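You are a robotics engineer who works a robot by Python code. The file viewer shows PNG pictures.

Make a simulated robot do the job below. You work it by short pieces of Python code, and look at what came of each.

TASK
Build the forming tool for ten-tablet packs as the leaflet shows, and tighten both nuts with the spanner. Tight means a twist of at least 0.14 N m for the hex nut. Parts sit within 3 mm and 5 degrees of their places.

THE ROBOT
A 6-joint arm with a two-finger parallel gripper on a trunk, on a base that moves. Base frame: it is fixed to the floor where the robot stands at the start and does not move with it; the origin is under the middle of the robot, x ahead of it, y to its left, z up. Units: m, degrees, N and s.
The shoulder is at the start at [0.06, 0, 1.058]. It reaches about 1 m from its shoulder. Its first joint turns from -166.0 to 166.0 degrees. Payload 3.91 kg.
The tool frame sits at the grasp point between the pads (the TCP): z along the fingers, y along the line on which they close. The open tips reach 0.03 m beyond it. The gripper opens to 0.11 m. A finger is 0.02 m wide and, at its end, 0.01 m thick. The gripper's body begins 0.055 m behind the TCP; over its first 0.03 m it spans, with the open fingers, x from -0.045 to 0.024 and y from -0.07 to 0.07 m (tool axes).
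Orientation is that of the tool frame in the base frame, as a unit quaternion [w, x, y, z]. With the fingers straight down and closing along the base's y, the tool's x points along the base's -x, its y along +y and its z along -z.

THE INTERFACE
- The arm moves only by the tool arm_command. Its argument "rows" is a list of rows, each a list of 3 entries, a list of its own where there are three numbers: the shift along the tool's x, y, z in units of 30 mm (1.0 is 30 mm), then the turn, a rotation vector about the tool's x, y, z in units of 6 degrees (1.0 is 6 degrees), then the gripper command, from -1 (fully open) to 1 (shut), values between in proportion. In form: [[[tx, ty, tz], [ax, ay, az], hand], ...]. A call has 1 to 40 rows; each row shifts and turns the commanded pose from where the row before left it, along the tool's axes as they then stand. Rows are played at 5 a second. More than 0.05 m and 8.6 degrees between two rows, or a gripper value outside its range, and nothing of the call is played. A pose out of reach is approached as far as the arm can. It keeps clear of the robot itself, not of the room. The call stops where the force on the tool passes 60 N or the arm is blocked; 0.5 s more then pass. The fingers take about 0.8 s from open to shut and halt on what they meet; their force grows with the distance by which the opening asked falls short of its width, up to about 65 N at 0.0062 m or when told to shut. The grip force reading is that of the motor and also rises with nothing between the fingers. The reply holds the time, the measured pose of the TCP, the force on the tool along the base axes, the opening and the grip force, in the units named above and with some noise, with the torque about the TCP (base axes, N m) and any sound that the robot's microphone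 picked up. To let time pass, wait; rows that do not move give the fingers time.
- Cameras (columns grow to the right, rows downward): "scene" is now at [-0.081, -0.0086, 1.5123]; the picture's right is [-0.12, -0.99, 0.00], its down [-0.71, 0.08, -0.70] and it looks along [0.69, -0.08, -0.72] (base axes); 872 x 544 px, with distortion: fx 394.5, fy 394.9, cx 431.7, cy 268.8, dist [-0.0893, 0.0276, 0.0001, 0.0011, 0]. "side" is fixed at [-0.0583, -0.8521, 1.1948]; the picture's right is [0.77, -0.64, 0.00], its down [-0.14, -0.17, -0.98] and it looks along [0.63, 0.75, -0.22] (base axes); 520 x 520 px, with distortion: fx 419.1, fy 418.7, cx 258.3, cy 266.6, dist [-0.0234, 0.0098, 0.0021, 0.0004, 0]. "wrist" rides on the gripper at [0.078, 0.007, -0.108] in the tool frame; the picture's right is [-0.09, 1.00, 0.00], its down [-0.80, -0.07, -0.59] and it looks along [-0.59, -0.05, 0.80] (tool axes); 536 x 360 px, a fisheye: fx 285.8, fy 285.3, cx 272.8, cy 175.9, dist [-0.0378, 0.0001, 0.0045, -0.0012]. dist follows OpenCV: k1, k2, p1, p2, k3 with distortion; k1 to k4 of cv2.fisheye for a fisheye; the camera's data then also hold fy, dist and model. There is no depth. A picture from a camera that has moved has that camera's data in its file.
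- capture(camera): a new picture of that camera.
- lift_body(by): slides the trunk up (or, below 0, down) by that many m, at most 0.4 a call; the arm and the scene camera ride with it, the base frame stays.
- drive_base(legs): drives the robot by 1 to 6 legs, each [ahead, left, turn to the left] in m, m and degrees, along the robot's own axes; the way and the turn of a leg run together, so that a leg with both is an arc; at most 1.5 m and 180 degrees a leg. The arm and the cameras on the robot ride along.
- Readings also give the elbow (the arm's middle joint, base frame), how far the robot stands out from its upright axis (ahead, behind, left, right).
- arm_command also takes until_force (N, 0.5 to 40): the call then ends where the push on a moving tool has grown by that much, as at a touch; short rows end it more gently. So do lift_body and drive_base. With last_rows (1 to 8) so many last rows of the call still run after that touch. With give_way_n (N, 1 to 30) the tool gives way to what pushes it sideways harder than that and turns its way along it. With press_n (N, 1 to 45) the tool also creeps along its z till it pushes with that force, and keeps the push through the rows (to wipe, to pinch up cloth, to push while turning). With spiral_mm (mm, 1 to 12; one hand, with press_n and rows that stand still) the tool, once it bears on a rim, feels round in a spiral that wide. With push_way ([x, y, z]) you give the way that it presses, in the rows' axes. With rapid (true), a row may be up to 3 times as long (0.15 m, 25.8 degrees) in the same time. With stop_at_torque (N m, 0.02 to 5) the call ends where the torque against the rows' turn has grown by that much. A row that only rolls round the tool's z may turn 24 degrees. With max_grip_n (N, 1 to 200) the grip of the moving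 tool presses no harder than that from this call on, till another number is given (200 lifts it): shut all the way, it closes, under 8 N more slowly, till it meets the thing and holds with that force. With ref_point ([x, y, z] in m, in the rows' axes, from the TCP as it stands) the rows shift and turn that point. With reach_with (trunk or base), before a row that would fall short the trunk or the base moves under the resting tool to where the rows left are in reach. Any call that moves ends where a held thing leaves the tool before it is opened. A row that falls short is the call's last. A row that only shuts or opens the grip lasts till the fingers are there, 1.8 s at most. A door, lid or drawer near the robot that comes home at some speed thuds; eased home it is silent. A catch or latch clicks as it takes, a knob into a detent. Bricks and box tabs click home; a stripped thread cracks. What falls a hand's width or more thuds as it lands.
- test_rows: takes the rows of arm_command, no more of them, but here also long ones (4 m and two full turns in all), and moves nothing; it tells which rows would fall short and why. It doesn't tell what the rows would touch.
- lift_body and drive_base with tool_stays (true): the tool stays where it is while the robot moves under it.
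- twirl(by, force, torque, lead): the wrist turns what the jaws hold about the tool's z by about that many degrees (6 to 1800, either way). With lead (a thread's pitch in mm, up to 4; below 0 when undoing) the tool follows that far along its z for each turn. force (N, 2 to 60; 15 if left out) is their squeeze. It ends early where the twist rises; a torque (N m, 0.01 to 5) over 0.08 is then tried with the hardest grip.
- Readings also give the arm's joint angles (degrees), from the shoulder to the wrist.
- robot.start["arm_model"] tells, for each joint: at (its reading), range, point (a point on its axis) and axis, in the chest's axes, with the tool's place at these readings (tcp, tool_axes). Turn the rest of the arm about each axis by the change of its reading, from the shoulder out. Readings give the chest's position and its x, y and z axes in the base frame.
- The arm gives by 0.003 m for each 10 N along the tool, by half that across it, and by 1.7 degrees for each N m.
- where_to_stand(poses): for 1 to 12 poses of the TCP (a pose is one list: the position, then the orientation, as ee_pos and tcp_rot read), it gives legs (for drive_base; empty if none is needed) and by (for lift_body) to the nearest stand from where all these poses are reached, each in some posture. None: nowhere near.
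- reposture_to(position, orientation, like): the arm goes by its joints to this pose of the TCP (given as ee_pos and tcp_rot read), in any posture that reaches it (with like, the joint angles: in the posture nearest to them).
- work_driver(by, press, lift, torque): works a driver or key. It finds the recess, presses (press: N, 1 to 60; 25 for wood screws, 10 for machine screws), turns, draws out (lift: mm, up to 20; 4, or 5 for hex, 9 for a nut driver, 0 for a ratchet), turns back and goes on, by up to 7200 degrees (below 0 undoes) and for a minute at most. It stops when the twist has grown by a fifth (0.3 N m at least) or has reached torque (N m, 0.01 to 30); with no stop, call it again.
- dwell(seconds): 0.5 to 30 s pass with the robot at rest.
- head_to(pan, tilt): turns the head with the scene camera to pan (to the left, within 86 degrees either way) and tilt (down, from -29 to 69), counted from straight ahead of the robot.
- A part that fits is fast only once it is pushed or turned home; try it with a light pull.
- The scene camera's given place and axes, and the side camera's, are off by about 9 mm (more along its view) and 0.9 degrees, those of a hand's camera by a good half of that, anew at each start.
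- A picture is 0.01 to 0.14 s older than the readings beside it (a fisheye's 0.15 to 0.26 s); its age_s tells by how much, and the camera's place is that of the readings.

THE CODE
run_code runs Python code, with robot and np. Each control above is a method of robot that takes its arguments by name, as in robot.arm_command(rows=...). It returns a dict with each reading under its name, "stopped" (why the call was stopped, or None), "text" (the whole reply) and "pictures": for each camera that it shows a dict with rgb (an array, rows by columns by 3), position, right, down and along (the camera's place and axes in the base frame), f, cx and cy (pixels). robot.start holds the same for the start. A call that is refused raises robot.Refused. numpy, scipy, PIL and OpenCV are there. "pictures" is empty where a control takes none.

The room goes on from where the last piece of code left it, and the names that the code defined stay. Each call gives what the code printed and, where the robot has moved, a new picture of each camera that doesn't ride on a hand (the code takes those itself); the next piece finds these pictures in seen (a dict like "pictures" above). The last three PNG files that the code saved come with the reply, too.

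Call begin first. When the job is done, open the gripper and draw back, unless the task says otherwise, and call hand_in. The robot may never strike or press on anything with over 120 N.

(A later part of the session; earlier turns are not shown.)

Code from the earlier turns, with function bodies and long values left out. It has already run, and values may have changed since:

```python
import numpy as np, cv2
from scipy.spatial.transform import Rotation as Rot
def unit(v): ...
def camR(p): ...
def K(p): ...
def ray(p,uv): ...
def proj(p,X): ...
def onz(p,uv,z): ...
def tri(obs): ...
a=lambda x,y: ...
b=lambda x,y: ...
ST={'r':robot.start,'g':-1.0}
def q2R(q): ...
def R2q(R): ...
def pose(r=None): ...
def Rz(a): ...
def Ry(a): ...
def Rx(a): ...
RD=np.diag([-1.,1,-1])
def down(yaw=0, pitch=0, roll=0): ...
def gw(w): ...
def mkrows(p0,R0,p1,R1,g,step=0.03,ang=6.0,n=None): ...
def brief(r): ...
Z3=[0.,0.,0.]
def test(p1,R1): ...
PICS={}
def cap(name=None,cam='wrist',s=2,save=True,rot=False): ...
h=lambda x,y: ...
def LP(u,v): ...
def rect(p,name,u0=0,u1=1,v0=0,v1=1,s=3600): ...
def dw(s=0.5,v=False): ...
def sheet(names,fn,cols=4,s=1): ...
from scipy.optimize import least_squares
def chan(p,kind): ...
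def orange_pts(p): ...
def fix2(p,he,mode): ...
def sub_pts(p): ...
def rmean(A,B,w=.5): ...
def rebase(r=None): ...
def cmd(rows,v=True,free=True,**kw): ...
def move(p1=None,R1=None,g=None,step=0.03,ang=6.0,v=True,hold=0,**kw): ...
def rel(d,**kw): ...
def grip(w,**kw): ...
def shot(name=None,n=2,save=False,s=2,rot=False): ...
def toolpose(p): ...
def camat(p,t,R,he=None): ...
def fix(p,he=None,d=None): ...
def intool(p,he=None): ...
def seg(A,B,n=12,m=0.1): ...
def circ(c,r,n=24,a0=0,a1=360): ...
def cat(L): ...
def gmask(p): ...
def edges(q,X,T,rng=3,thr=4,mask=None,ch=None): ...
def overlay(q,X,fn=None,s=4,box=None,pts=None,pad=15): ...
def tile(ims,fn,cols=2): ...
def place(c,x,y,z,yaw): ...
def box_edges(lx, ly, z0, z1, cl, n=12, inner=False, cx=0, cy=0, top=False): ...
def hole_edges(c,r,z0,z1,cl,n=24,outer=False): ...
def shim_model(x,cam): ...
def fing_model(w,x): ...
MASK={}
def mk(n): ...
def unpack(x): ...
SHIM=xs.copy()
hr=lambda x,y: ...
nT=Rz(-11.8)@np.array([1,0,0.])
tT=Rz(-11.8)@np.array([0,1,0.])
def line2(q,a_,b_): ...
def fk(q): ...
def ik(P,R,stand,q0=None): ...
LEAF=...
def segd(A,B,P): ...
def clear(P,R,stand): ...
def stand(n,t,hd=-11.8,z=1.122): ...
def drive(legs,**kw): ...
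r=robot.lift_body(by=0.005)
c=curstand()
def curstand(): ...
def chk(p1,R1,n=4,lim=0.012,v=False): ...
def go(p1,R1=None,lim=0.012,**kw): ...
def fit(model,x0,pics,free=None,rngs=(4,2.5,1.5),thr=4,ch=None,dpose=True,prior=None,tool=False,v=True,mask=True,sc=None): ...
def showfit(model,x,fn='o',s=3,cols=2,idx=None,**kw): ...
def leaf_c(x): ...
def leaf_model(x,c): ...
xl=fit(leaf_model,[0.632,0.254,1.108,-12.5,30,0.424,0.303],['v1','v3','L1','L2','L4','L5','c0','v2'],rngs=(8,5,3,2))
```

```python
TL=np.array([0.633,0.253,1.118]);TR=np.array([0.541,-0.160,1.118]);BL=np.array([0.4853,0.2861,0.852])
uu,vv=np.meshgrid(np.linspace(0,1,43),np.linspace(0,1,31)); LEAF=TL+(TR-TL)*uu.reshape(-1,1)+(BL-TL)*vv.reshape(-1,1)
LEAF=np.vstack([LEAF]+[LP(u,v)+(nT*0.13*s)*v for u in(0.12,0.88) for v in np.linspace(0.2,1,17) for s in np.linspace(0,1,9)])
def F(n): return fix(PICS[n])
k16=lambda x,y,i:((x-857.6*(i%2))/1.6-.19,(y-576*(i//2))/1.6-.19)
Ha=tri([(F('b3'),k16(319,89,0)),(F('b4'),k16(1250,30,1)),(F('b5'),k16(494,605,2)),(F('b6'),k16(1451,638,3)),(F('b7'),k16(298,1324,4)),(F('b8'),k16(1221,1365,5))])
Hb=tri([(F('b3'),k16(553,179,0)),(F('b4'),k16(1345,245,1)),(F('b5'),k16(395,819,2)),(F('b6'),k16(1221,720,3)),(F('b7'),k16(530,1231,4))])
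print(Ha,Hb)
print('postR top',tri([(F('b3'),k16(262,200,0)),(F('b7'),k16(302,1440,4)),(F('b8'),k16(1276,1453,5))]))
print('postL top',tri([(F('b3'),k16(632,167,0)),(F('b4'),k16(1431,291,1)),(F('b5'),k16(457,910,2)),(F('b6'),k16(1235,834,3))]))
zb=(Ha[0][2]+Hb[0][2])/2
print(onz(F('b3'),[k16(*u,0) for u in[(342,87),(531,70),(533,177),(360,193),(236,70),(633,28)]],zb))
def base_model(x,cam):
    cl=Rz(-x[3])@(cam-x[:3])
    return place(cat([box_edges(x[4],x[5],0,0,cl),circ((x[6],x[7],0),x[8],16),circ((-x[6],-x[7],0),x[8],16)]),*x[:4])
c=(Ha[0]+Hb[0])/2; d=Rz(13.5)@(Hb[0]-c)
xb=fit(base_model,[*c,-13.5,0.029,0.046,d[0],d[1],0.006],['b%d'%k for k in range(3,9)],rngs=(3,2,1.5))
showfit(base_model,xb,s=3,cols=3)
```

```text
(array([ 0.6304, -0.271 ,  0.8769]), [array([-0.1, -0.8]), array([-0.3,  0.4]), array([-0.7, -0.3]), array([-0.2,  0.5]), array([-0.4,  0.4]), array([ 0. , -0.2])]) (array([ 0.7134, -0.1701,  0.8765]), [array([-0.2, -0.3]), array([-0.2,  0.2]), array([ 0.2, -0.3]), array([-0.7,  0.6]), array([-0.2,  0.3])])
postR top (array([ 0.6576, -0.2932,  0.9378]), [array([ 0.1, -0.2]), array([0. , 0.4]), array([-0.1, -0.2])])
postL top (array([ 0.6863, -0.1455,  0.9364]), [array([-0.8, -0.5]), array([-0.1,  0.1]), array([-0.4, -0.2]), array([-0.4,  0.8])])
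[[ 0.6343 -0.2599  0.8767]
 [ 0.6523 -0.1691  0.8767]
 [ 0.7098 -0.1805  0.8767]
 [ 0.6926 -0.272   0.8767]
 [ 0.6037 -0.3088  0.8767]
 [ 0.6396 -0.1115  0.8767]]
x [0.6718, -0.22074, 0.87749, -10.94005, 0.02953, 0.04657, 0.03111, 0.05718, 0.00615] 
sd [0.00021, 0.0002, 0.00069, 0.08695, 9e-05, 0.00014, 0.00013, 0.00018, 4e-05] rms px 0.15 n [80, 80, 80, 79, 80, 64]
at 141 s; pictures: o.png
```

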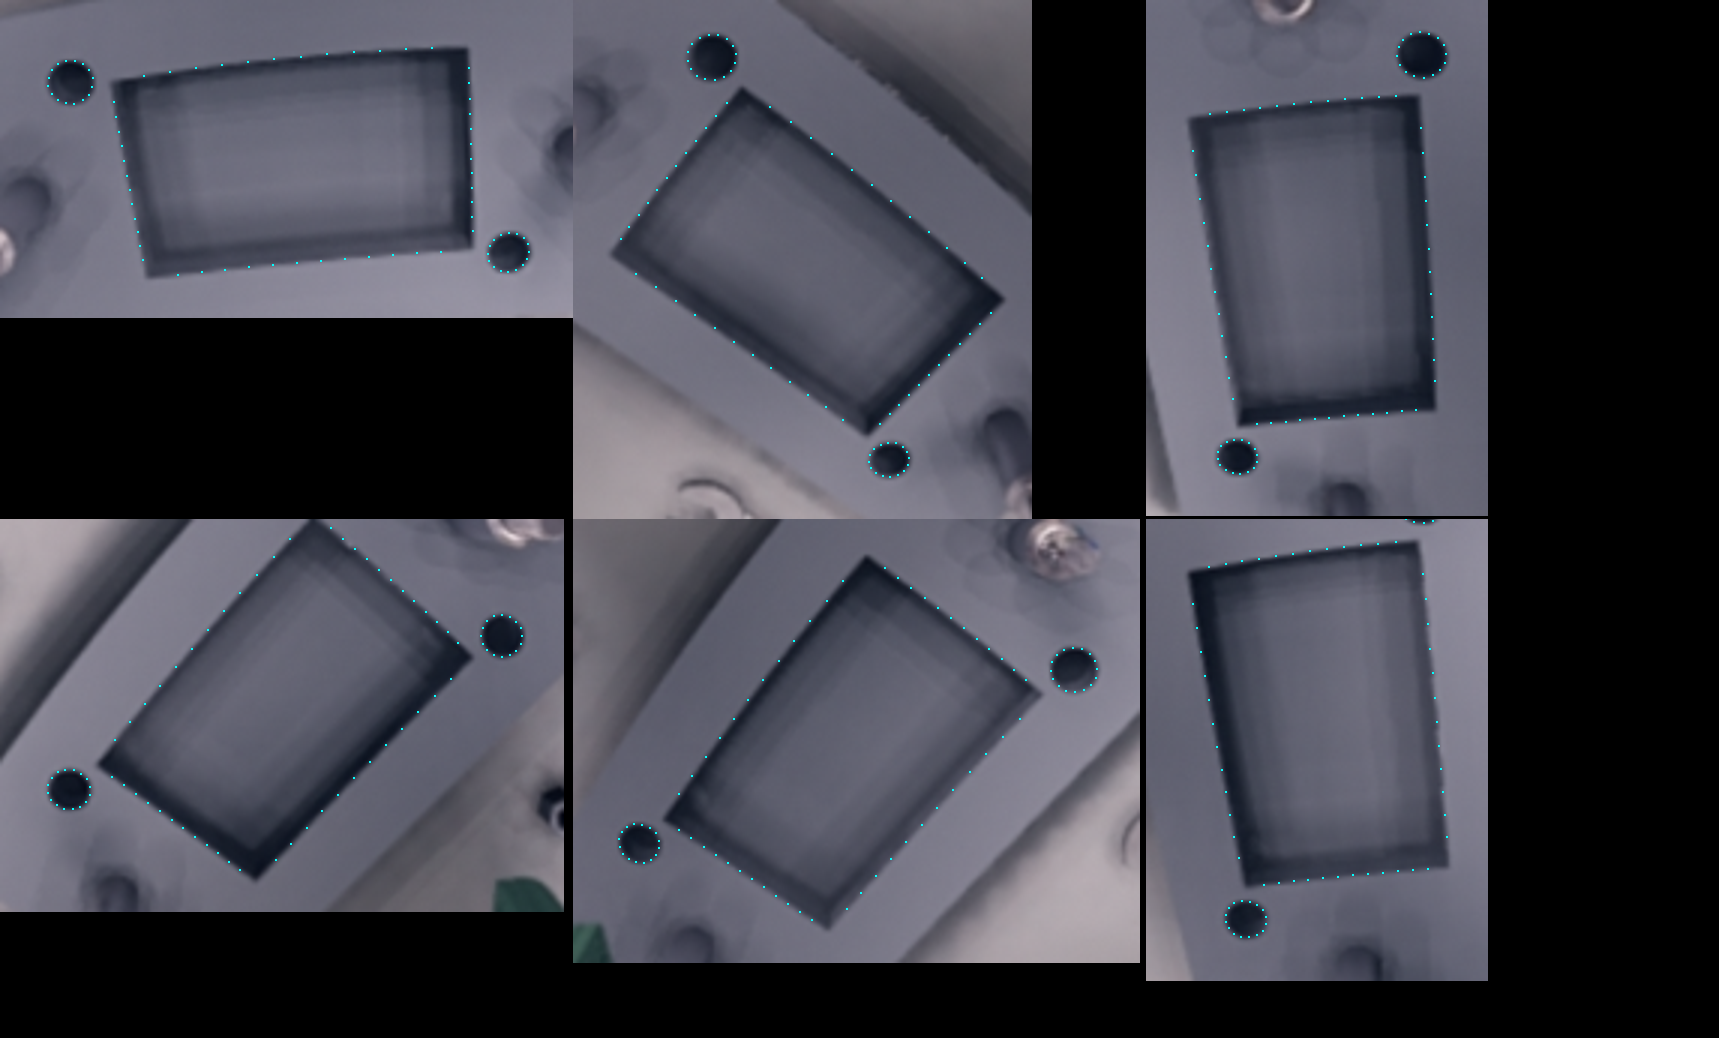

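```python
BASE=xb.copy()
def BP(x,y,z=0): return BASE[:3]+Rz(BASE[3])@np.array([x,y,z])
def touch(dz,f=3,step=0.002,**kw):
    r=move(ST['cp']+np.array([0,0,-dz]),step=step,until_force=f,**kw); return r
go(BP(0,0,0.12),down(BASE[3]+90),g=gw(0.002))
go(BP(0,0,0.04))
r=touch(0.025); print(r['text']); dw(1,True);print(ST['r'].get('mean force'))
move(BP(0,0,0.04)); go(BP(0.043,0,0.038))
r=touch(0.015); dw(1,True);print(ST['r'].get('mean force'))
move(BP(0.043,0,0.12))
```

```text
t 144.7 p [ 0.6715 -0.2208  0.9978] z [ 0.  0. -1.] yaw 79.3 F [-0.8, 0.3, -0.7] M [-0.01, -0.02, 0.01] op 0.0001 gf 42.9 stop None {}
t 145.9 p [ 0.6706 -0.2189  0.9183] z [-0.002 -0.001 -1.   ] yaw 79.1 F [-0.8, 0.6, 0.3] M [-0.01, 0.02, -0.03] op 0.0001 gf 43.0 stop None {}
t 149.0 p [ 0.6705 -0.2199  0.8977] z [-0.002 -0.001 -1.   ] yaw 79.1 F [-0.3, -0.3, -0.6] M [0.0, 0.01, -0.02] op 0.0001 gf 43.0 stop stopped in row 13: the force on the tool changed by as much as was asked; the commanded pose now lies on the row's line, as far along as the tool got {}
time_s: 149.0
ee_pos: [0.6705, -0.2199, 0.8977]
tcp_rot: [-0.001, -0.637, 0.771, 0.0]
force: [-0.3, -0.3, -0.6]
moment: [0.0, 0.01, -0.02]
opening: 0.0001
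gripper_force: 43.0
joint angles: [-3.5, 61.1, 0.0, 68.7, 0.0, 50.2, -87.4]
elbow: [0.4358, -0.119, 1.3713]
joints allow a turn about the tool's z of: [260.0, -80.0]
trunk travel left (down, up): [-0.537, 0.003]
robot x, y, heading: [0.026, -0.0584, -12.2]
stands out: [0.718, 0.28, 0.28, 0.28]
chest position: [0.0311, -0.0567, 1.1203]
chest axes: [[0.9787, -0.2055, -0.0018], [0.2055, 0.9787, 0.0], [0.0018, -0.0003, 1.0]]
head pan, tilt: [-6.7, 45.7]
stopped in row 13: the force on the tool changed by as much as was asked; the commanded pose now lies on the row's line, as far along as the tool got
t 150.0 p [ 0.6705 -0.2199  0.898 ] z [-0.002 -0.001 -1.   ] yaw 79.1 F [-0.1, 0.4, 0.5] M [-0.04, 0.0, -0.01] op 0.0001 gf 43.4 stop None {}
[0.06, 0.2, -0.02]
t 150.7 p [ 0.6733 -0.2212  0.917 ] z [-0.002 -0.001 -1.   ] yaw 79.0 F [0.3, 0.4, 0.3] M [0.0, 0.01, 0.0] op 0.0001 gf 43.0 stop None {}
t 151.4 p [ 0.7141 -0.2287  0.9154] z [-0.003  0.    -1.   ] yaw 79.0 F [0.2, 0.2, 0.1] M [0.01, -0.02, 0.0] op 0.0001 gf 43.2 stop None {}
t 153.1 p [ 0.7144 -0.2289  0.9111] z [-0.002 -0.001 -1.   ] yaw 79.1 F [-0.1, -0.1, 0.5] M [0.0, -0.03, -0.01] op 0.0001 gf 43.6 stop stopped in row 6: the force on the tool changed by as much as was asked; the commanded pose now lies on the row's line, as far along as the tool got {}
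t 154.1 p [ 0.7145 -0.2289  0.9113] z [-0.002 -0.001 -1.   ] yaw 79.1 F [0.2, 0.7, 0.6] M [0.02, -0.02, -0.05] op 0.0001 gf 43.3 stop None {}
[-0.11, -0.18, -0.01]
t 155.1 p [ 0.7142 -0.2297  0.9958] z [-0.002 -0.001 -1.   ] yaw 79.1 F [0.2, 0.0, -0.5] M [-0.01, 0.0, 0.01] op 0.0001 gf 43.6 stop None {}
at 155 s; pictures: scene, side
```

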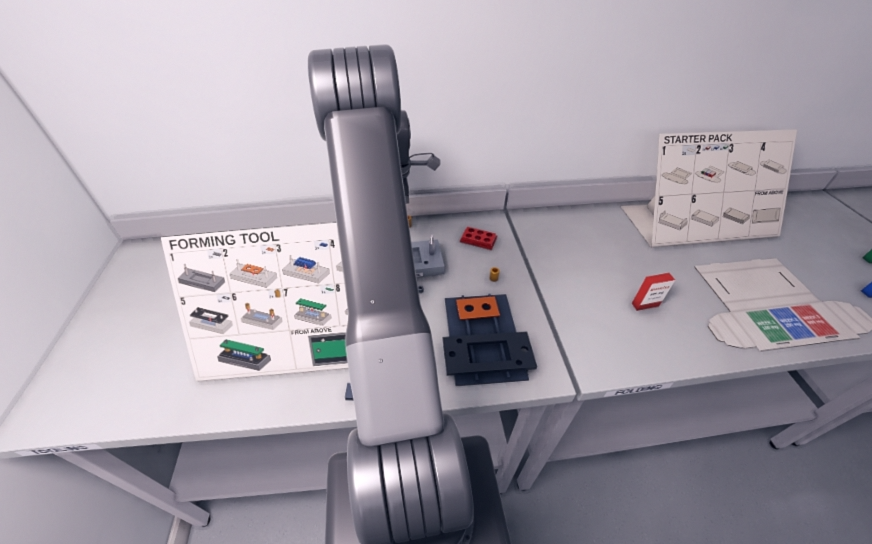

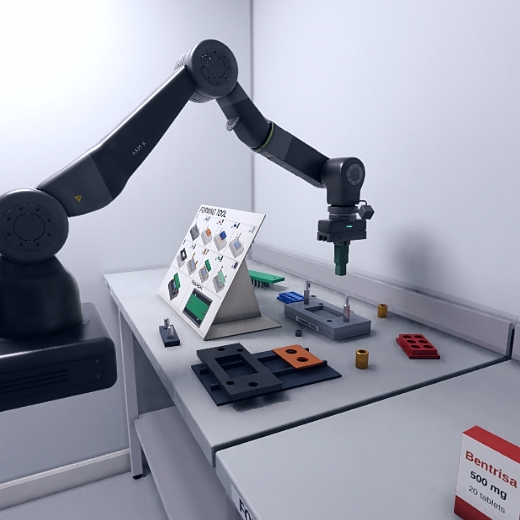

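```python
def cmd(rows,v=True,free=True,**kw):
    r=robot.arm_command(rows=rows,**kw); ST['r']=r; ST['g']=rows[-1][2]
    p,R=ST['cp'].copy(),ST['cR'].copy(); ref=np.array(kw.get('ref_point',Z3),float); p00=p.copy(); R00=R.copy()
    for s,a_,g in rows:
        q=p+R@ref+R@np.array(s)*0.03; R=R@Rot.from_rotvec(np.radians(np.array(a_)*6)).as_matrix(); p=q-R@ref
    ST['cp'],ST['cR']=p,R
    pm,Rm=pose(r); dev=pm-p
    if r['stopped'] and np.allclose(R,R00,atol=2e-3) and np.linalg.norm(p-p00)>1e-4 and not any(k in kw for k in('press_n','give_way_n')):
        u=unit(p-p00); ST['cp']=p+u*(dev@u); ST['k']=min(ST['k'],3)
        if np.linalg.norm(ST['cp']-pm)>0.003: rebase(r)
    elif r['stopped'] or any(k in kw for k in('press_n','give_way_n')) or np.linalg.norm(dev)>0.008: rebase(r)
    elif free and np.linalg.norm(r['force'])<2.5 and any(np.any(np.array(x[0])!=0) or np.any(np.array(x[1])!=0) for x in rows):
        ST['k']=min(ST['k']+1,10); ST['cp']=p+dev/ST['k']; ST['cR']=rmean(R,Rm,1/ST['k'])
    if v: brief(r)
    return r
def mf(r=None):
    r=r or ST['r']; return np.array(r.get('mean force',r['force']))
def probe(zmin,fmax=3,step=0.001,F0=None,v=True,lat=None,**kw):
    if F0 is None: dw(1); F0=mf()
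    out=[]
    while ST['cp'][2]>zmin+1e-5:
        r=move(ST['cp']-[0,0,min(step,ST['cp'][2]-zmin)],hold=3,v=False,free=False,**kw); f=mf()-F0
        out.append((ST['cp'][2],*r['ee_pos'],*f,*r['moment']))
        if v: print('cz %.4f'%ST['cp'][2],r['ee_pos'],f.round(1),r['moment'],r['opening'],r['stopped'] or '', [l for l in r['text'].split('\n') if 'sound' in l or 'heard' in l] or '')
        if f[2]>fmax or r['stopped'] or (lat and np.linalg.norm(f[:2])>lat): break
    return np.array(out)
move(BP(0.043,0,0.06));move(BP(0.043,0,0.04));move(BP(0.043,0,0.034))
probe(0.902,5)
move(BP(0.043,0,0.04));move(BP(0,0,0.04));move(BP(0,0,0.023))
probe(0.89,5)
move(BP(0,0,0.12))
```

```text
t 155.9 p [ 0.7148 -0.2297  0.9363] z [-0.002 -0.001 -1.   ] yaw 79.1 F [0.0, -0.6, -0.7] M [0.0, 0.0, -0.02] op 0.0001 gf 43.3 stop None {}
t 156.5 p [ 0.7129 -0.2286  0.9167] z [-0.002 -0.001 -1.   ] yaw 79.1 F [0.2, -0.5, 0.2] M [-0.02, -0.01, -0.04] op 0.0001 gf 43.2 stop None {}
t 157.0 p [ 0.7133 -0.2275  0.9129] z [-0.002 -0.001 -1.   ] yaw 79.1 F [0.1, 0.8, 0.1] M [0.01, 0.02, 0.06] op 0.0001 gf 43.5 stop None {}
cz 0.9108 [0.7145, -0.2283, 0.9109] [-0.1 -0.1 -0.2] [-0.01, 0.0, -0.01] 0.0001  
cz 0.9098 [0.7133, -0.2294, 0.9095] [-0.2 -0.  -0.1] [-0.02, -0.01, 0.01] 0.0001  
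cz 0.9088 [0.7135, -0.2294, 0.9095] [-3.   0.5  4.4] [0.04, 0.05, 0.0] 0.0001  
cz 0.9078 [0.7134, -0.2294, 0.9095] [-1.9  0.3  6.8] [0.03, 0.06, -0.02] 0.0001  
t 162.3 p [ 0.7138 -0.2312  0.9175] z [-0.002 -0.001 -1.   ] yaw 79.1 F [-0.2, -0.3, -0.4] M [-0.02, -0.02, 0.05] op 0.0001 gf 43.5 stop None {}
t 163.2 p [ 0.672  -0.221   0.9179] z [ 0.001 -0.002 -1.   ] yaw 79.1 F [-0.7, -0.7, -1.3] M [0.01, -0.03, 0.01] op 0.0001 gf 42.9 stop None {}
t 163.8 p [ 0.6712 -0.2193  0.8987] z [-0.002 -0.001 -1.   ] yaw 79.1 F [0.3, -0.2, 0.3] M [0.03, 0.0, -0.01] op 0.0001 gf 43.4 stop None {}
cz 0.8993 [0.6722, -0.2208, 0.8986] [-0.3  0.1  0.1] [-0.02, 0.02, 0.01] 0.0001  
cz 0.8983 [0.6718, -0.2209, 0.8975] [-1.3  0.1  1.9] [0.02, 0.04, 0.01] 0.0001  
cz 0.8973 [0.672, -0.221, 0.8975] [-2.3  2.   4.6] [0.01, 0.07, 0.0] 0.0001  
cz 0.8963 [0.6722, -0.2212, 0.8975] [-2.3  2.3  5.3] [-0.01, 0.05, 0.0] 0.0001  
t 169.7 p [ 0.6708 -0.2209  0.9986] z [-0.002 -0.001 -1.   ] yaw 79.0 F [0.4, 0.1, -1.0] M [-0.02, 0.01, 0.01] op 0.0001 gf 43.9 stop None {}
at 170 s; pictures: scene, side
```

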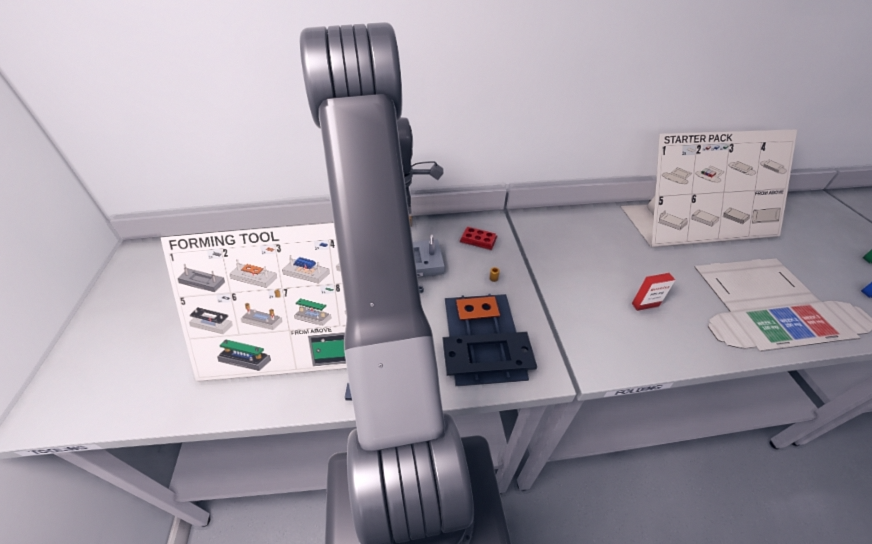

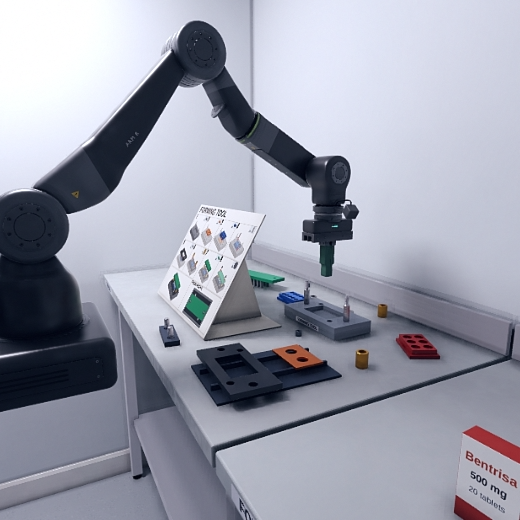

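```python
TIP=0.032
go([0.62,-0.33,1.0],g=gw(0.075))
go([SHIM[0],SHIM[1],0.96],down(SHIM[3]+90)); shot('s0')
go([SHIM[0],SHIM[1],0.92]); shot('s1')
xs=fit(shim_model,SHIM,['s0','s1'],free=[0,1,3],ch='R',rngs=(3,1.5))
xs2=fit(shim_model,SHIM,['s0','s1'],free=[0,1,2,3],ch='R',rngs=(3,1.5))
showfit(shim_model,xs,s=4)
print(ST['r']['joint angles'])
```

```text
t 171.3 p [ 0.6207 -0.329   1.0001] z [-0.004  0.002 -1.   ] yaw 79.1 F [-0.1, 0.4, 0.2] M [0.0, 0.0, 0.0] op 0.0749 gf 0.1 stop None {}
t 173.8 p [ 0.4615 -0.3384  0.9597] z [ 0.003  0.005 -1.   ] yaw 76.4 F [0.1, 0.2, -0.1] M [0.03, -0.01, 0.0] op 0.0749 gf 0.1 stop None {}
t 175.1 p [ 0.4606 -0.3395  0.9207] z [ 0.003  0.005 -1.   ] yaw 76.4 F [0.4, -0.1, -0.6] M [0.0, 0.01, 0.0] op 0.0749 gf 0.0 stop None {}
x [0.46204, -0.33836, 0.86729, -13.5085, 0.02864, 0.04561, 0.02002, 0.01075, 0.00011] 
sd [0.00028, 0.0003, 0.0, 0.11418, 0.0, 0.0, 0.0, 0.0, 0.0] rms px 0.18 n [96, 96]
x [0.46203, -0.33836, 0.86726, -13.51395, 0.02864, 0.04561, 0.02002, 0.01075, 0.00011] 
sd [0.00029, 0.0003, 0.00032, 0.11351, 0.0, 0.0, 0.0, 0.0, 0.0] rms px 0.18 n [96, 96]
[16.1, 47.7, 0.0, 96.5, 0.8, 35.6, -104.9]
at 176 s; pictures: scene, side, o.png
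```

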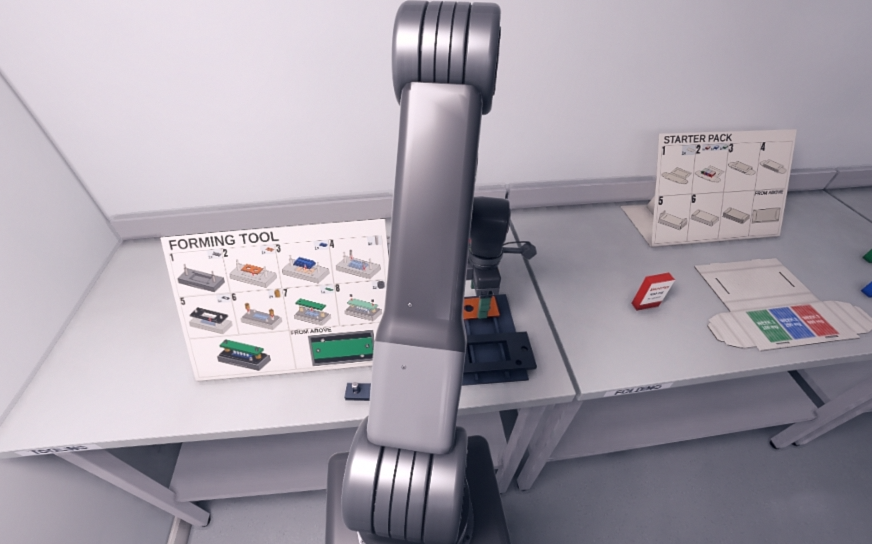

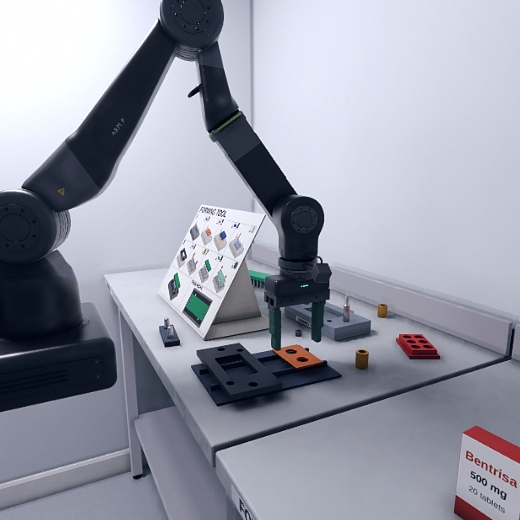

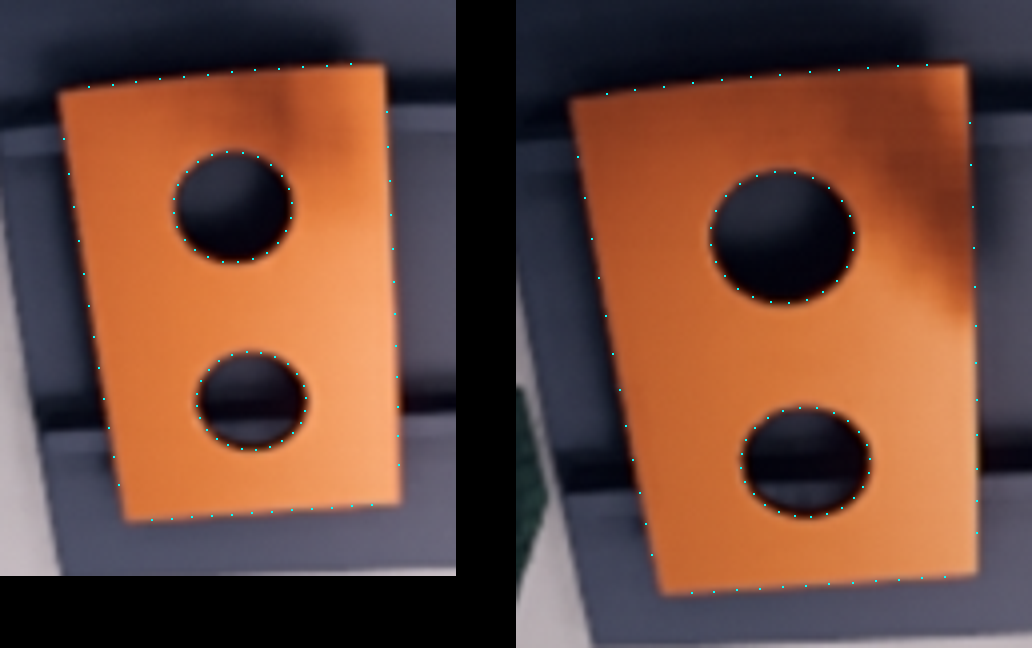

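```python
SHIM=xs.copy()
move([SHIM[0],SHIM[1],0.905],down(SHIM[3]+90),g=gw(0.066))
move([SHIM[0],SHIM[1],0.895],step=0.005,hold=3); print(mf())
shot('s2')
cmd([[Z3,Z3,1.0]]*6,max_grip_n=20); print(mf())
move(ST['cp']+[0,0,0.01],step=0.005); move(ST['cp']+[0,0,0.05])
shot('s3',save=True)
# in-hand model: tool frame has z down; use flipped frame
def hand(model):
    # x[:3] position in upright hand frame (x fwd=-tool x, y, z up), x[3] yaw, last two: tilts about x,y (deg)
    def m(x,cam):
        Rt=Rx(x[-2])@Ry(x[-1]); o=np.array(x[:3]); c=o+Rt.T@(RD@cam-o)
        X,T=model(x,c); return ((X-o)@Rt.T+o)@RD,(T@Rt.T)@RD
    return m
hs=fit(hand(shim_model),[0,0,-0.0275,90,*SHIM[4:],0,0],['s3'],free=[0,1,2,3,9,10],tool=True,ch='R',rngs=(5,3,1.5))
showfit(hand(shim_model),hs,s=4)
```

```text
t 176.3 p [ 0.4622 -0.3399  0.906 ] z [ 0.001 -0.002 -1.   ] yaw 76.4 F [-0.2, 0.0, -1.0] M [-0.02, 0.01, 0.0] op 0.0658 gf 0.1 stop None {}
t 177.6 p [ 0.4611 -0.3392  0.8944] z [ 0.004 -0.002 -1.   ] yaw 76.4 F [-0.5, 0.2, 0.7] M [0.01, -0.01, 0.0] op 0.0658 gf 0.0 stop None {}
[ 0.07 -0.12  0.46]
t 180.3 p [ 0.461  -0.3393  0.8944] z [ 0.  0. -1.] yaw 76.4 F [0.8, -0.1, 0.5] M [-0.02, 0.0, 0.0] op 0.0569 gf 19.1 stop None {}
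[ 0.14  0.15 -0.13]
t 181.3 p [ 0.4634 -0.3388  0.9024] z [-0.001  0.002 -1.   ] yaw 76.4 F [0.0, -0.8, -1.3] M [-0.02, 0.0, 0.01] op 0.0569 gf 19.2 stop None {}
t 182.2 p [ 0.462  -0.3372  0.9532] z [-0.003  0.    -1.   ] yaw 76.4 F [-0.3, -0.5, -1.8] M [0.02, 0.0, 0.01] op 0.0569 gf 18.3 stop None {}
x [-0.00013, -0.0002, -0.02664, 89.83679, 0.02864, 0.04561, 0.02002, 0.01075, 0.00011, -2.90791, 0.39198] 
sd [0.00027, 0.0001, 0.0005, 0.21253, 0.0, 0.0, 0.0, 0.0, 0.0, 1.0048, 0.51392] rms px 0.79 n [78]
at 183 s; pictures: scene, side, s3.png, o.png
```

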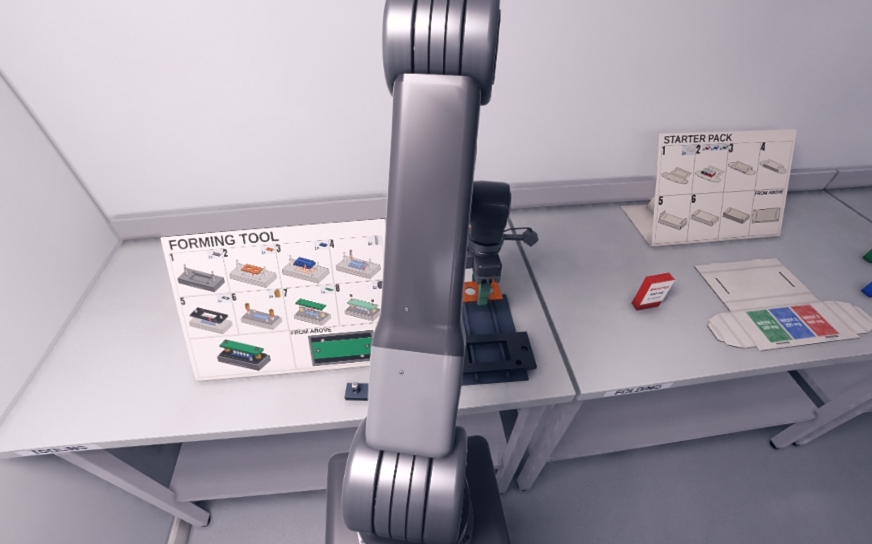

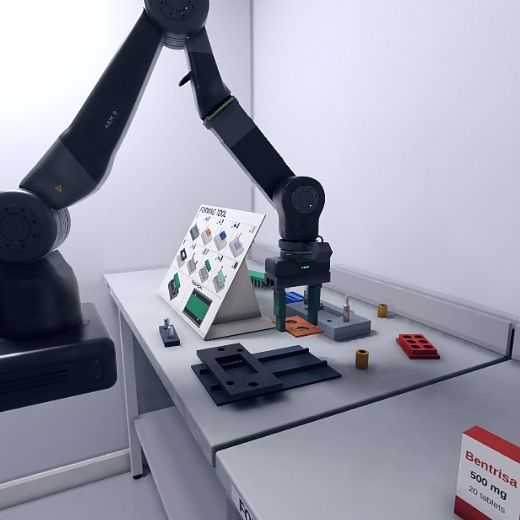

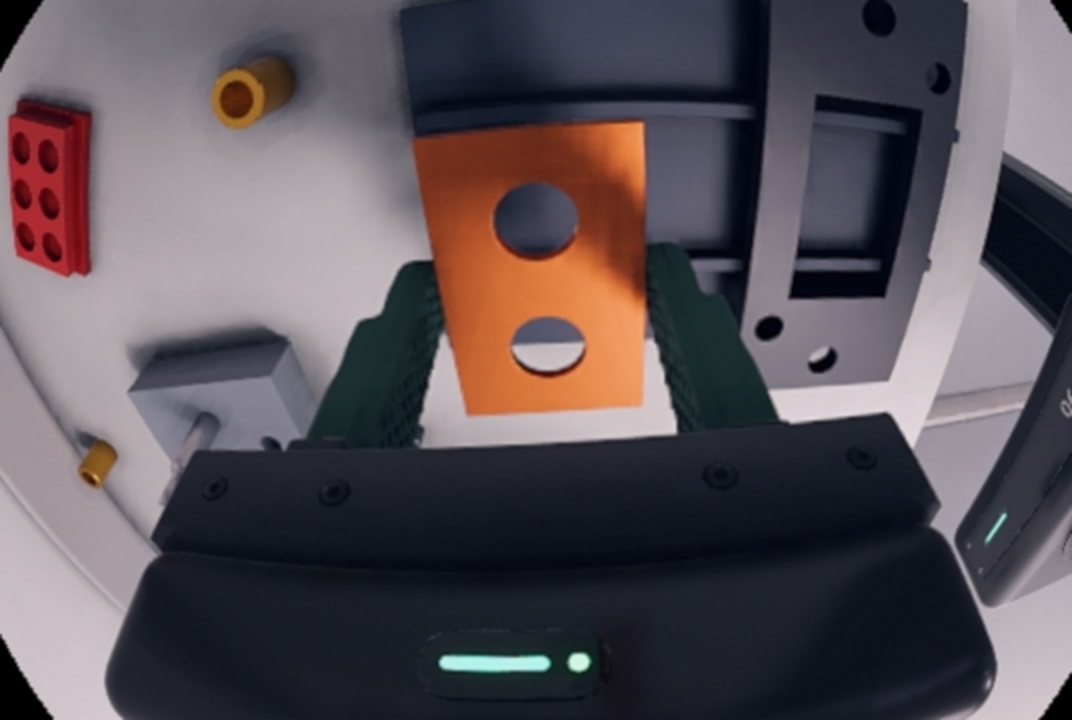

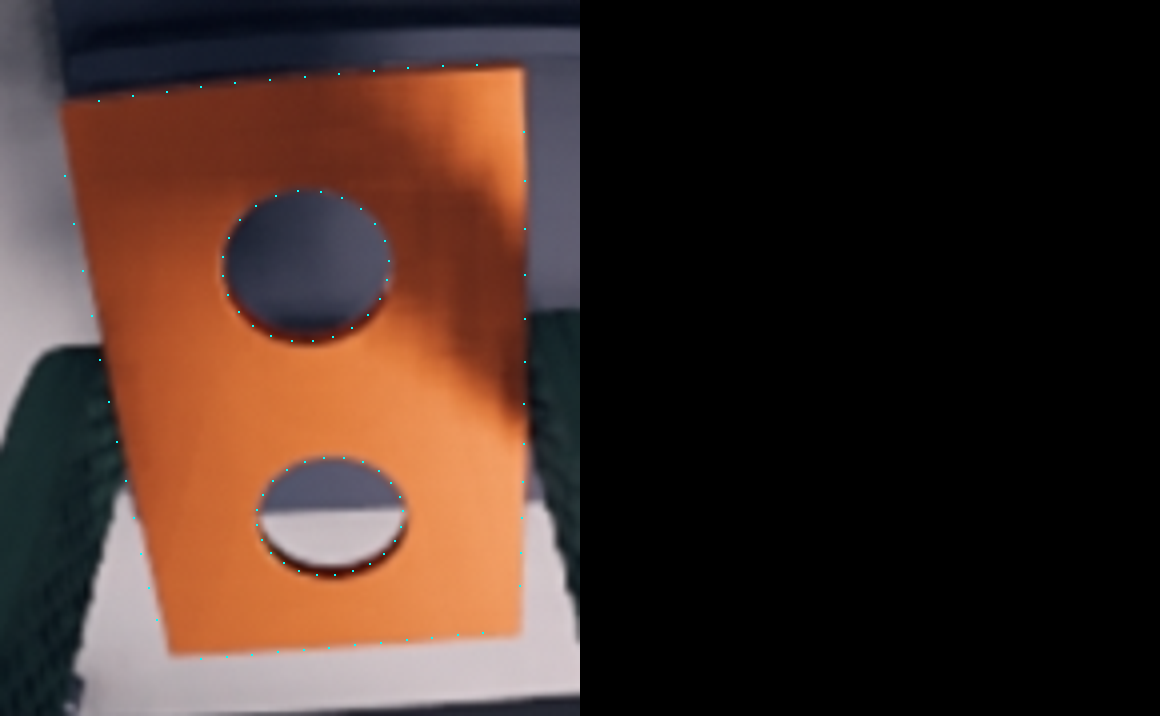

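```python
def shim_top(x,cam):
    cl=Rz(-x[3])@(cam-x[:3])
    return place(cat([box_edges(x[4],x[5],0,0,cl),circ((0,x[6],0),x[7],24),circ((0,-x[6],0),x[7],24)]),*x[:4])
hs=fit(hand(shim_top),[0,0,-0.0275,90,*SHIM[4:],0,0],['s3'],free=[0,1,2,3],tool=True,rngs=(3,1.5))
def addmask(n,Xtool,dil=5):
    m=np.zeros((360,536),np.uint8); uv=proj(intool(PICS[n]),Xtool); uv=np.clip(uv,-2000,2000)
    cv2.fillConvexPoly(m,cv2.convexHull(uv.round().astype(np.int32)),1); MASK[n]=mk(n)|cv2.dilate(m,np.ones((dil,dil),np.uint8))
def base_full(x,cam):
    cl=Rz(-x[3])@(cam-x[:3])
    return place(cat([box_edges(x[4],x[5],0,0,cl),circ((x[6],x[7],0),x[8],16),circ((-x[6],-x[7],0),x[8],16),box_edges(x[9],x[10],0,0,cl,n=16)]),*x[:4])
xb2=fit(base_full,[*BASE,0.055,0.1],['b%d'%k for k in range(3,9)],free=[9,10],rngs=(3,1.5))
BASE=xb2.copy()
def tohand(x,n):
    t,R=F(n)['T']; Rh=R@RD; x=np.array(x,float); y=x.copy(); y[:3]=Rh.T@(x[:3]-t); v=Rh.T@Rz(x[3])[:,0]; y[3]=np.degrees(np.arctan2(v[1],v[0]))
    Rt=Rh.T@Rz(x[3])@Rz(-y[3]); e=Rot.from_matrix(Rt).as_euler('XYZ',degrees=True)
    return np.r_[y,e[0],e[1]]
go(ST['cp']+[0,0,0.05])
go(BP(0,0,0.12),down(BASE[3]+90)); move(BP(0,0,0.045),step=0.015)
shot('s4',save=True)
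hs=fit(hand(shim_top),hs,['s4'],free=[0,1,2,3],tool=True,rngs=(3,1.5))
addmask('s4',hand(shim_top)(hs,np.zeros(3))[0])
hb0=tohand(BASE,'s4');print(hb0)
hb=fit(hand(base_full),hb0,['s4'],free=[0,1,2,3],tool=True,rngs=(3,1.5),prior={2:(hb0[2],0.0005)})
showfit(hand(base_full),hb,s=4,cols=1)
```

```text
x [-0.0002, -1e-05, -0.02672, 89.70851, 0.02864, 0.04561, 0.02002, 0.01075, 0.00011, 0.0, 0.0] 
sd [0.00015, 9e-05, 0.00025, 0.18703, 0.0, 0.0, 0.0, 0.0, 0.0, 0.0, 0.0] rms px 0.60 n [87]
x [0.6718, -0.22074, 0.87749, -10.94005, 0.02953, 0.04657, 0.03111, 0.05718, 0.00615, 0.05507, 0.10032] 
sd [0.0, 0.0, 0.0, 0.0, 0.0, 0.0, 0.0, 0.0, 0.0, 0.00017, 9e-05] rms px 0.26 n [114, 105, 94, 93, 94, 79]
t 183.5 p [ 0.463  -0.3382  1.0009] z [-0.003  0.    -1.   ] yaw 76.4 F [-1.0, 0.6, -1.4] M [-0.02, 0.0, 0.01] op 0.0569 gf 18.9 stop None {}
t 185.8 p [ 0.6703 -0.2183  0.9983] z [ 0.001 -0.002 -1.   ] yaw 78.6 F [-0.6, 0.2, -1.5] M [-0.03, 0.04, 0.0] op 0.0569 gf 18.6 stop None {}
t 187.5 p [ 0.6718 -0.2211  0.9228] z [ 0.003 -0.    -1.   ] yaw 78.6 F [-0.4, 0.7, -2.0] M [0.04, 0.02, 0.01] op 0.0569 gf 18.4 stop None {}
x [-9e-05, -0.0, -0.02653, 90.04456, 0.02864, 0.04561, 0.02002, 0.01075, 0.00011, 0.0, 0.0] 
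sd [0.00014, 6e-05, 0.00023, 0.13611, 0.0, 0.0, 0.0, 0.0, 0.0, 0.0, 0.0] rms px 0.33 n [86]
[  0.       0.0003  -0.0454 -89.5031   0.0295   0.0466   0.0311   0.0572   0.0062   0.0551   0.1003   0.1431  -0.0032]
x [-0.0011, 3e-05, -0.04423, -89.49877, 0.02953, 0.04657, 0.03111, 0.05718, 0.00615, 0.05507, 0.10032, 0.14313, -0.00324] 
sd [0.00011, 0.00016, 0.00039, 0.13857, 0.0, 0.0, 0.0, 0.0, 0.0, 0.0, 0.0, 0.0, 0.0] rms px 0.48 n [38]
at 188 s; pictures: scene, side, s4.png, o.png
```

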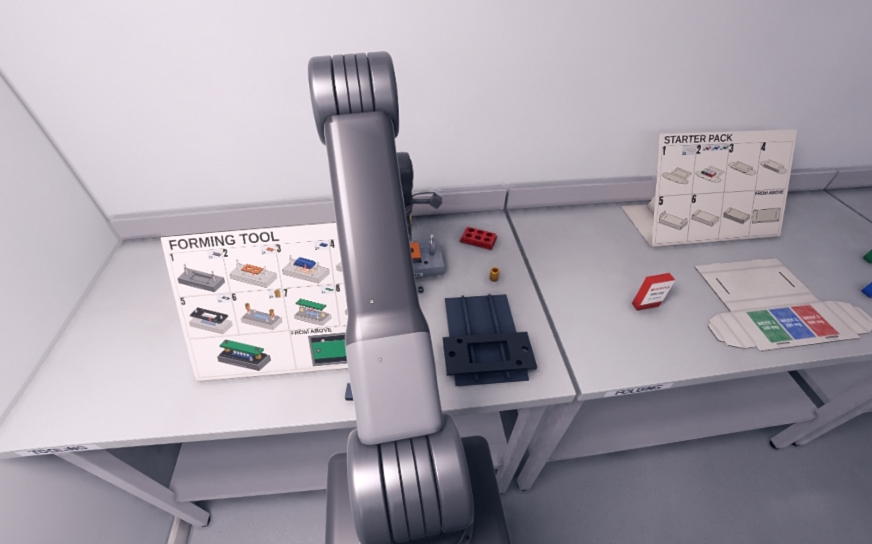

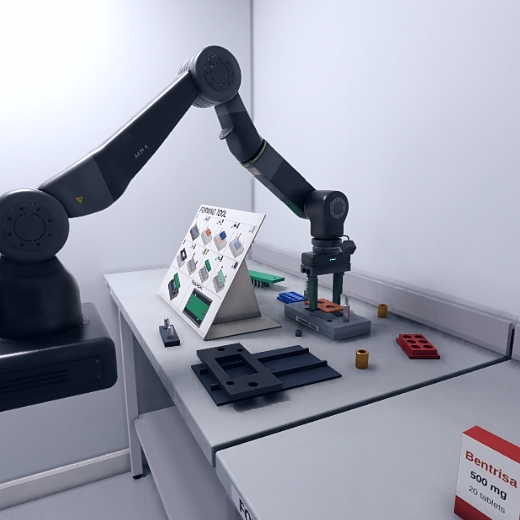

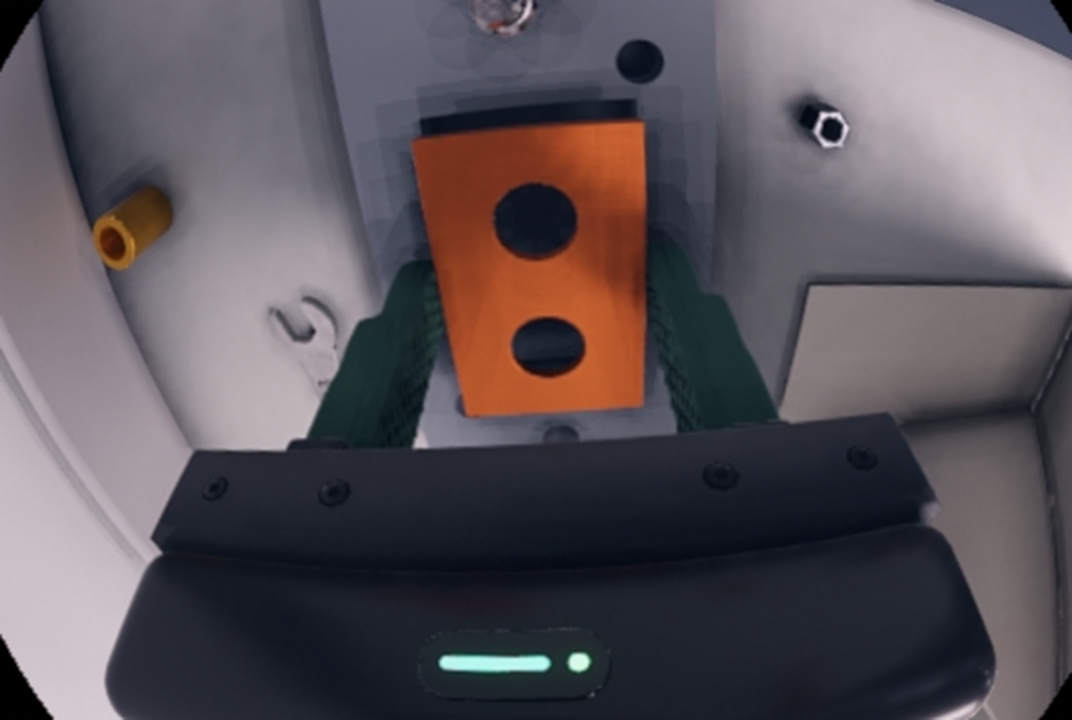

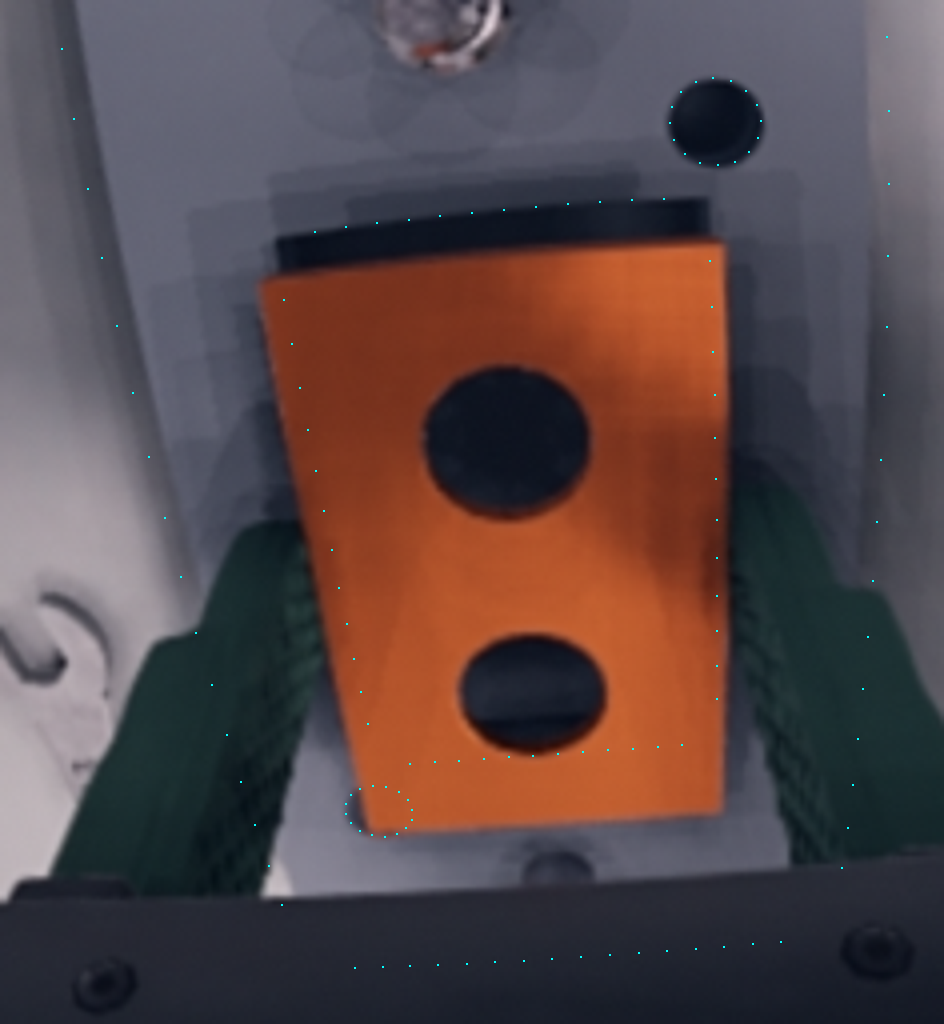

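```python
xb2=fit(base_full,[*BASE[:9],0.052,0.1],['b%d'%k for k in range(3,9)],free=[9,10],rngs=(2,1.5))
BASE=xb2.copy()
def see_base(n,heldX=None,model=base_full,X=None,v=False,rngs=(2.5,1.5),zs=0.0005):
    shot(n); MASK.pop(n,None)
    if heldX is not None:
        for X_ in (heldX if isinstance(heldX,list) else [heldX]): addmask(n,X_)
    h0=tohand(BASE if X is None else X,n)
    return fit(hand(model),h0,[n],free=[0,1,2,3],tool=True,rngs=rngs,prior={2:(h0[2],zs),0:(h0[0],0.001),1:(h0[1],0.001),3:(h0[3],0.3)},v=v)
def wrap(a,m=180): return (a+m/2)%m-m/2
def nudge(dh,dyaw=0,dz=0,hold=0,**kw):
    Rh=ST['cR']@RD; d=Rh@np.array([dh[0],dh[1],0]); d[2]=dz
    return move(ST['cp']+d,Rz(dyaw)@ST['cR'],v=False,hold=hold,**kw)
HX=hand(shim_top)(hs,np.zeros(3))[0]
hb=see_base('s5',HX); e=hb[:2]-hs[:2]; ey=wrap(hb[3]-hs[3]); print(e*1000,ey,hb[2])
nudge(e,ey,BP(0,0,0.0345)[2]-ST['cp'][2],step=0.004)
for i in range(6):
    hb=see_base('s5',HX); e=hb[:2]-hs[:2]; ey=wrap(hb[3]-hs[3]); print(e*1000,ey,hb[2],mf(),ST['r']['ee_pos'])
    if np.abs(e).max()<0.0003 and abs(ey)<0.25: break
    nudge(e*0.7,ey*0.7)
showfit(hand(base_full),hb,s=4,cols=1)
```

```text
x [0.6718, -0.22074, 0.87749, -10.94005, 0.02953, 0.04657, 0.03111, 0.05718, 0.00615, 0.05223, 0.10034] 
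sd [0.0, 0.0, 0.0, 0.0, 0.0, 0.0, 0.0, 0.0, 0.0, 5e-05, 9e-05] rms px 0.21 n [125, 123, 117, 111, 118, 104]
[-0.9095  0.1005] 0.3890655233306006 -0.04474930765410321
[-0.3601 -0.2289] -0.11308150017288199 -0.0340601776267699 [ 0.06  0.03 -1.59] [0.6721, -0.2207, 0.9119]
[-0.3716  0.7194] -0.10457898736842708 -0.0337484118329915 [-0.23 -0.33 -1.4 ] [0.6734, -0.2206, 0.9115]
[ 0.4182 -0.4743] -0.1091957510678867 -0.03345132612300668 [-0.27  0.3  -1.42] [0.6713, -0.221, 0.9127]
[ 0.3993 -0.5029] -0.13417153680791216 -0.03345747424516054 [ 0.05 -0.19 -1.55] [0.6713, -0.221, 0.9127]
[-0.6341  0.624 ] -0.11792441838815648 -0.03320818228672168 [-0.08  0.19 -1.67] [0.6724, -0.2211, 0.9118]
[0.2415 0.4677] -0.11599406441229121 -0.033884951818944166 [ 0.04 -0.02 -1.52] [0.6733, -0.2222, 0.9122]
at 195 s; pictures: scene, side, o.png
```

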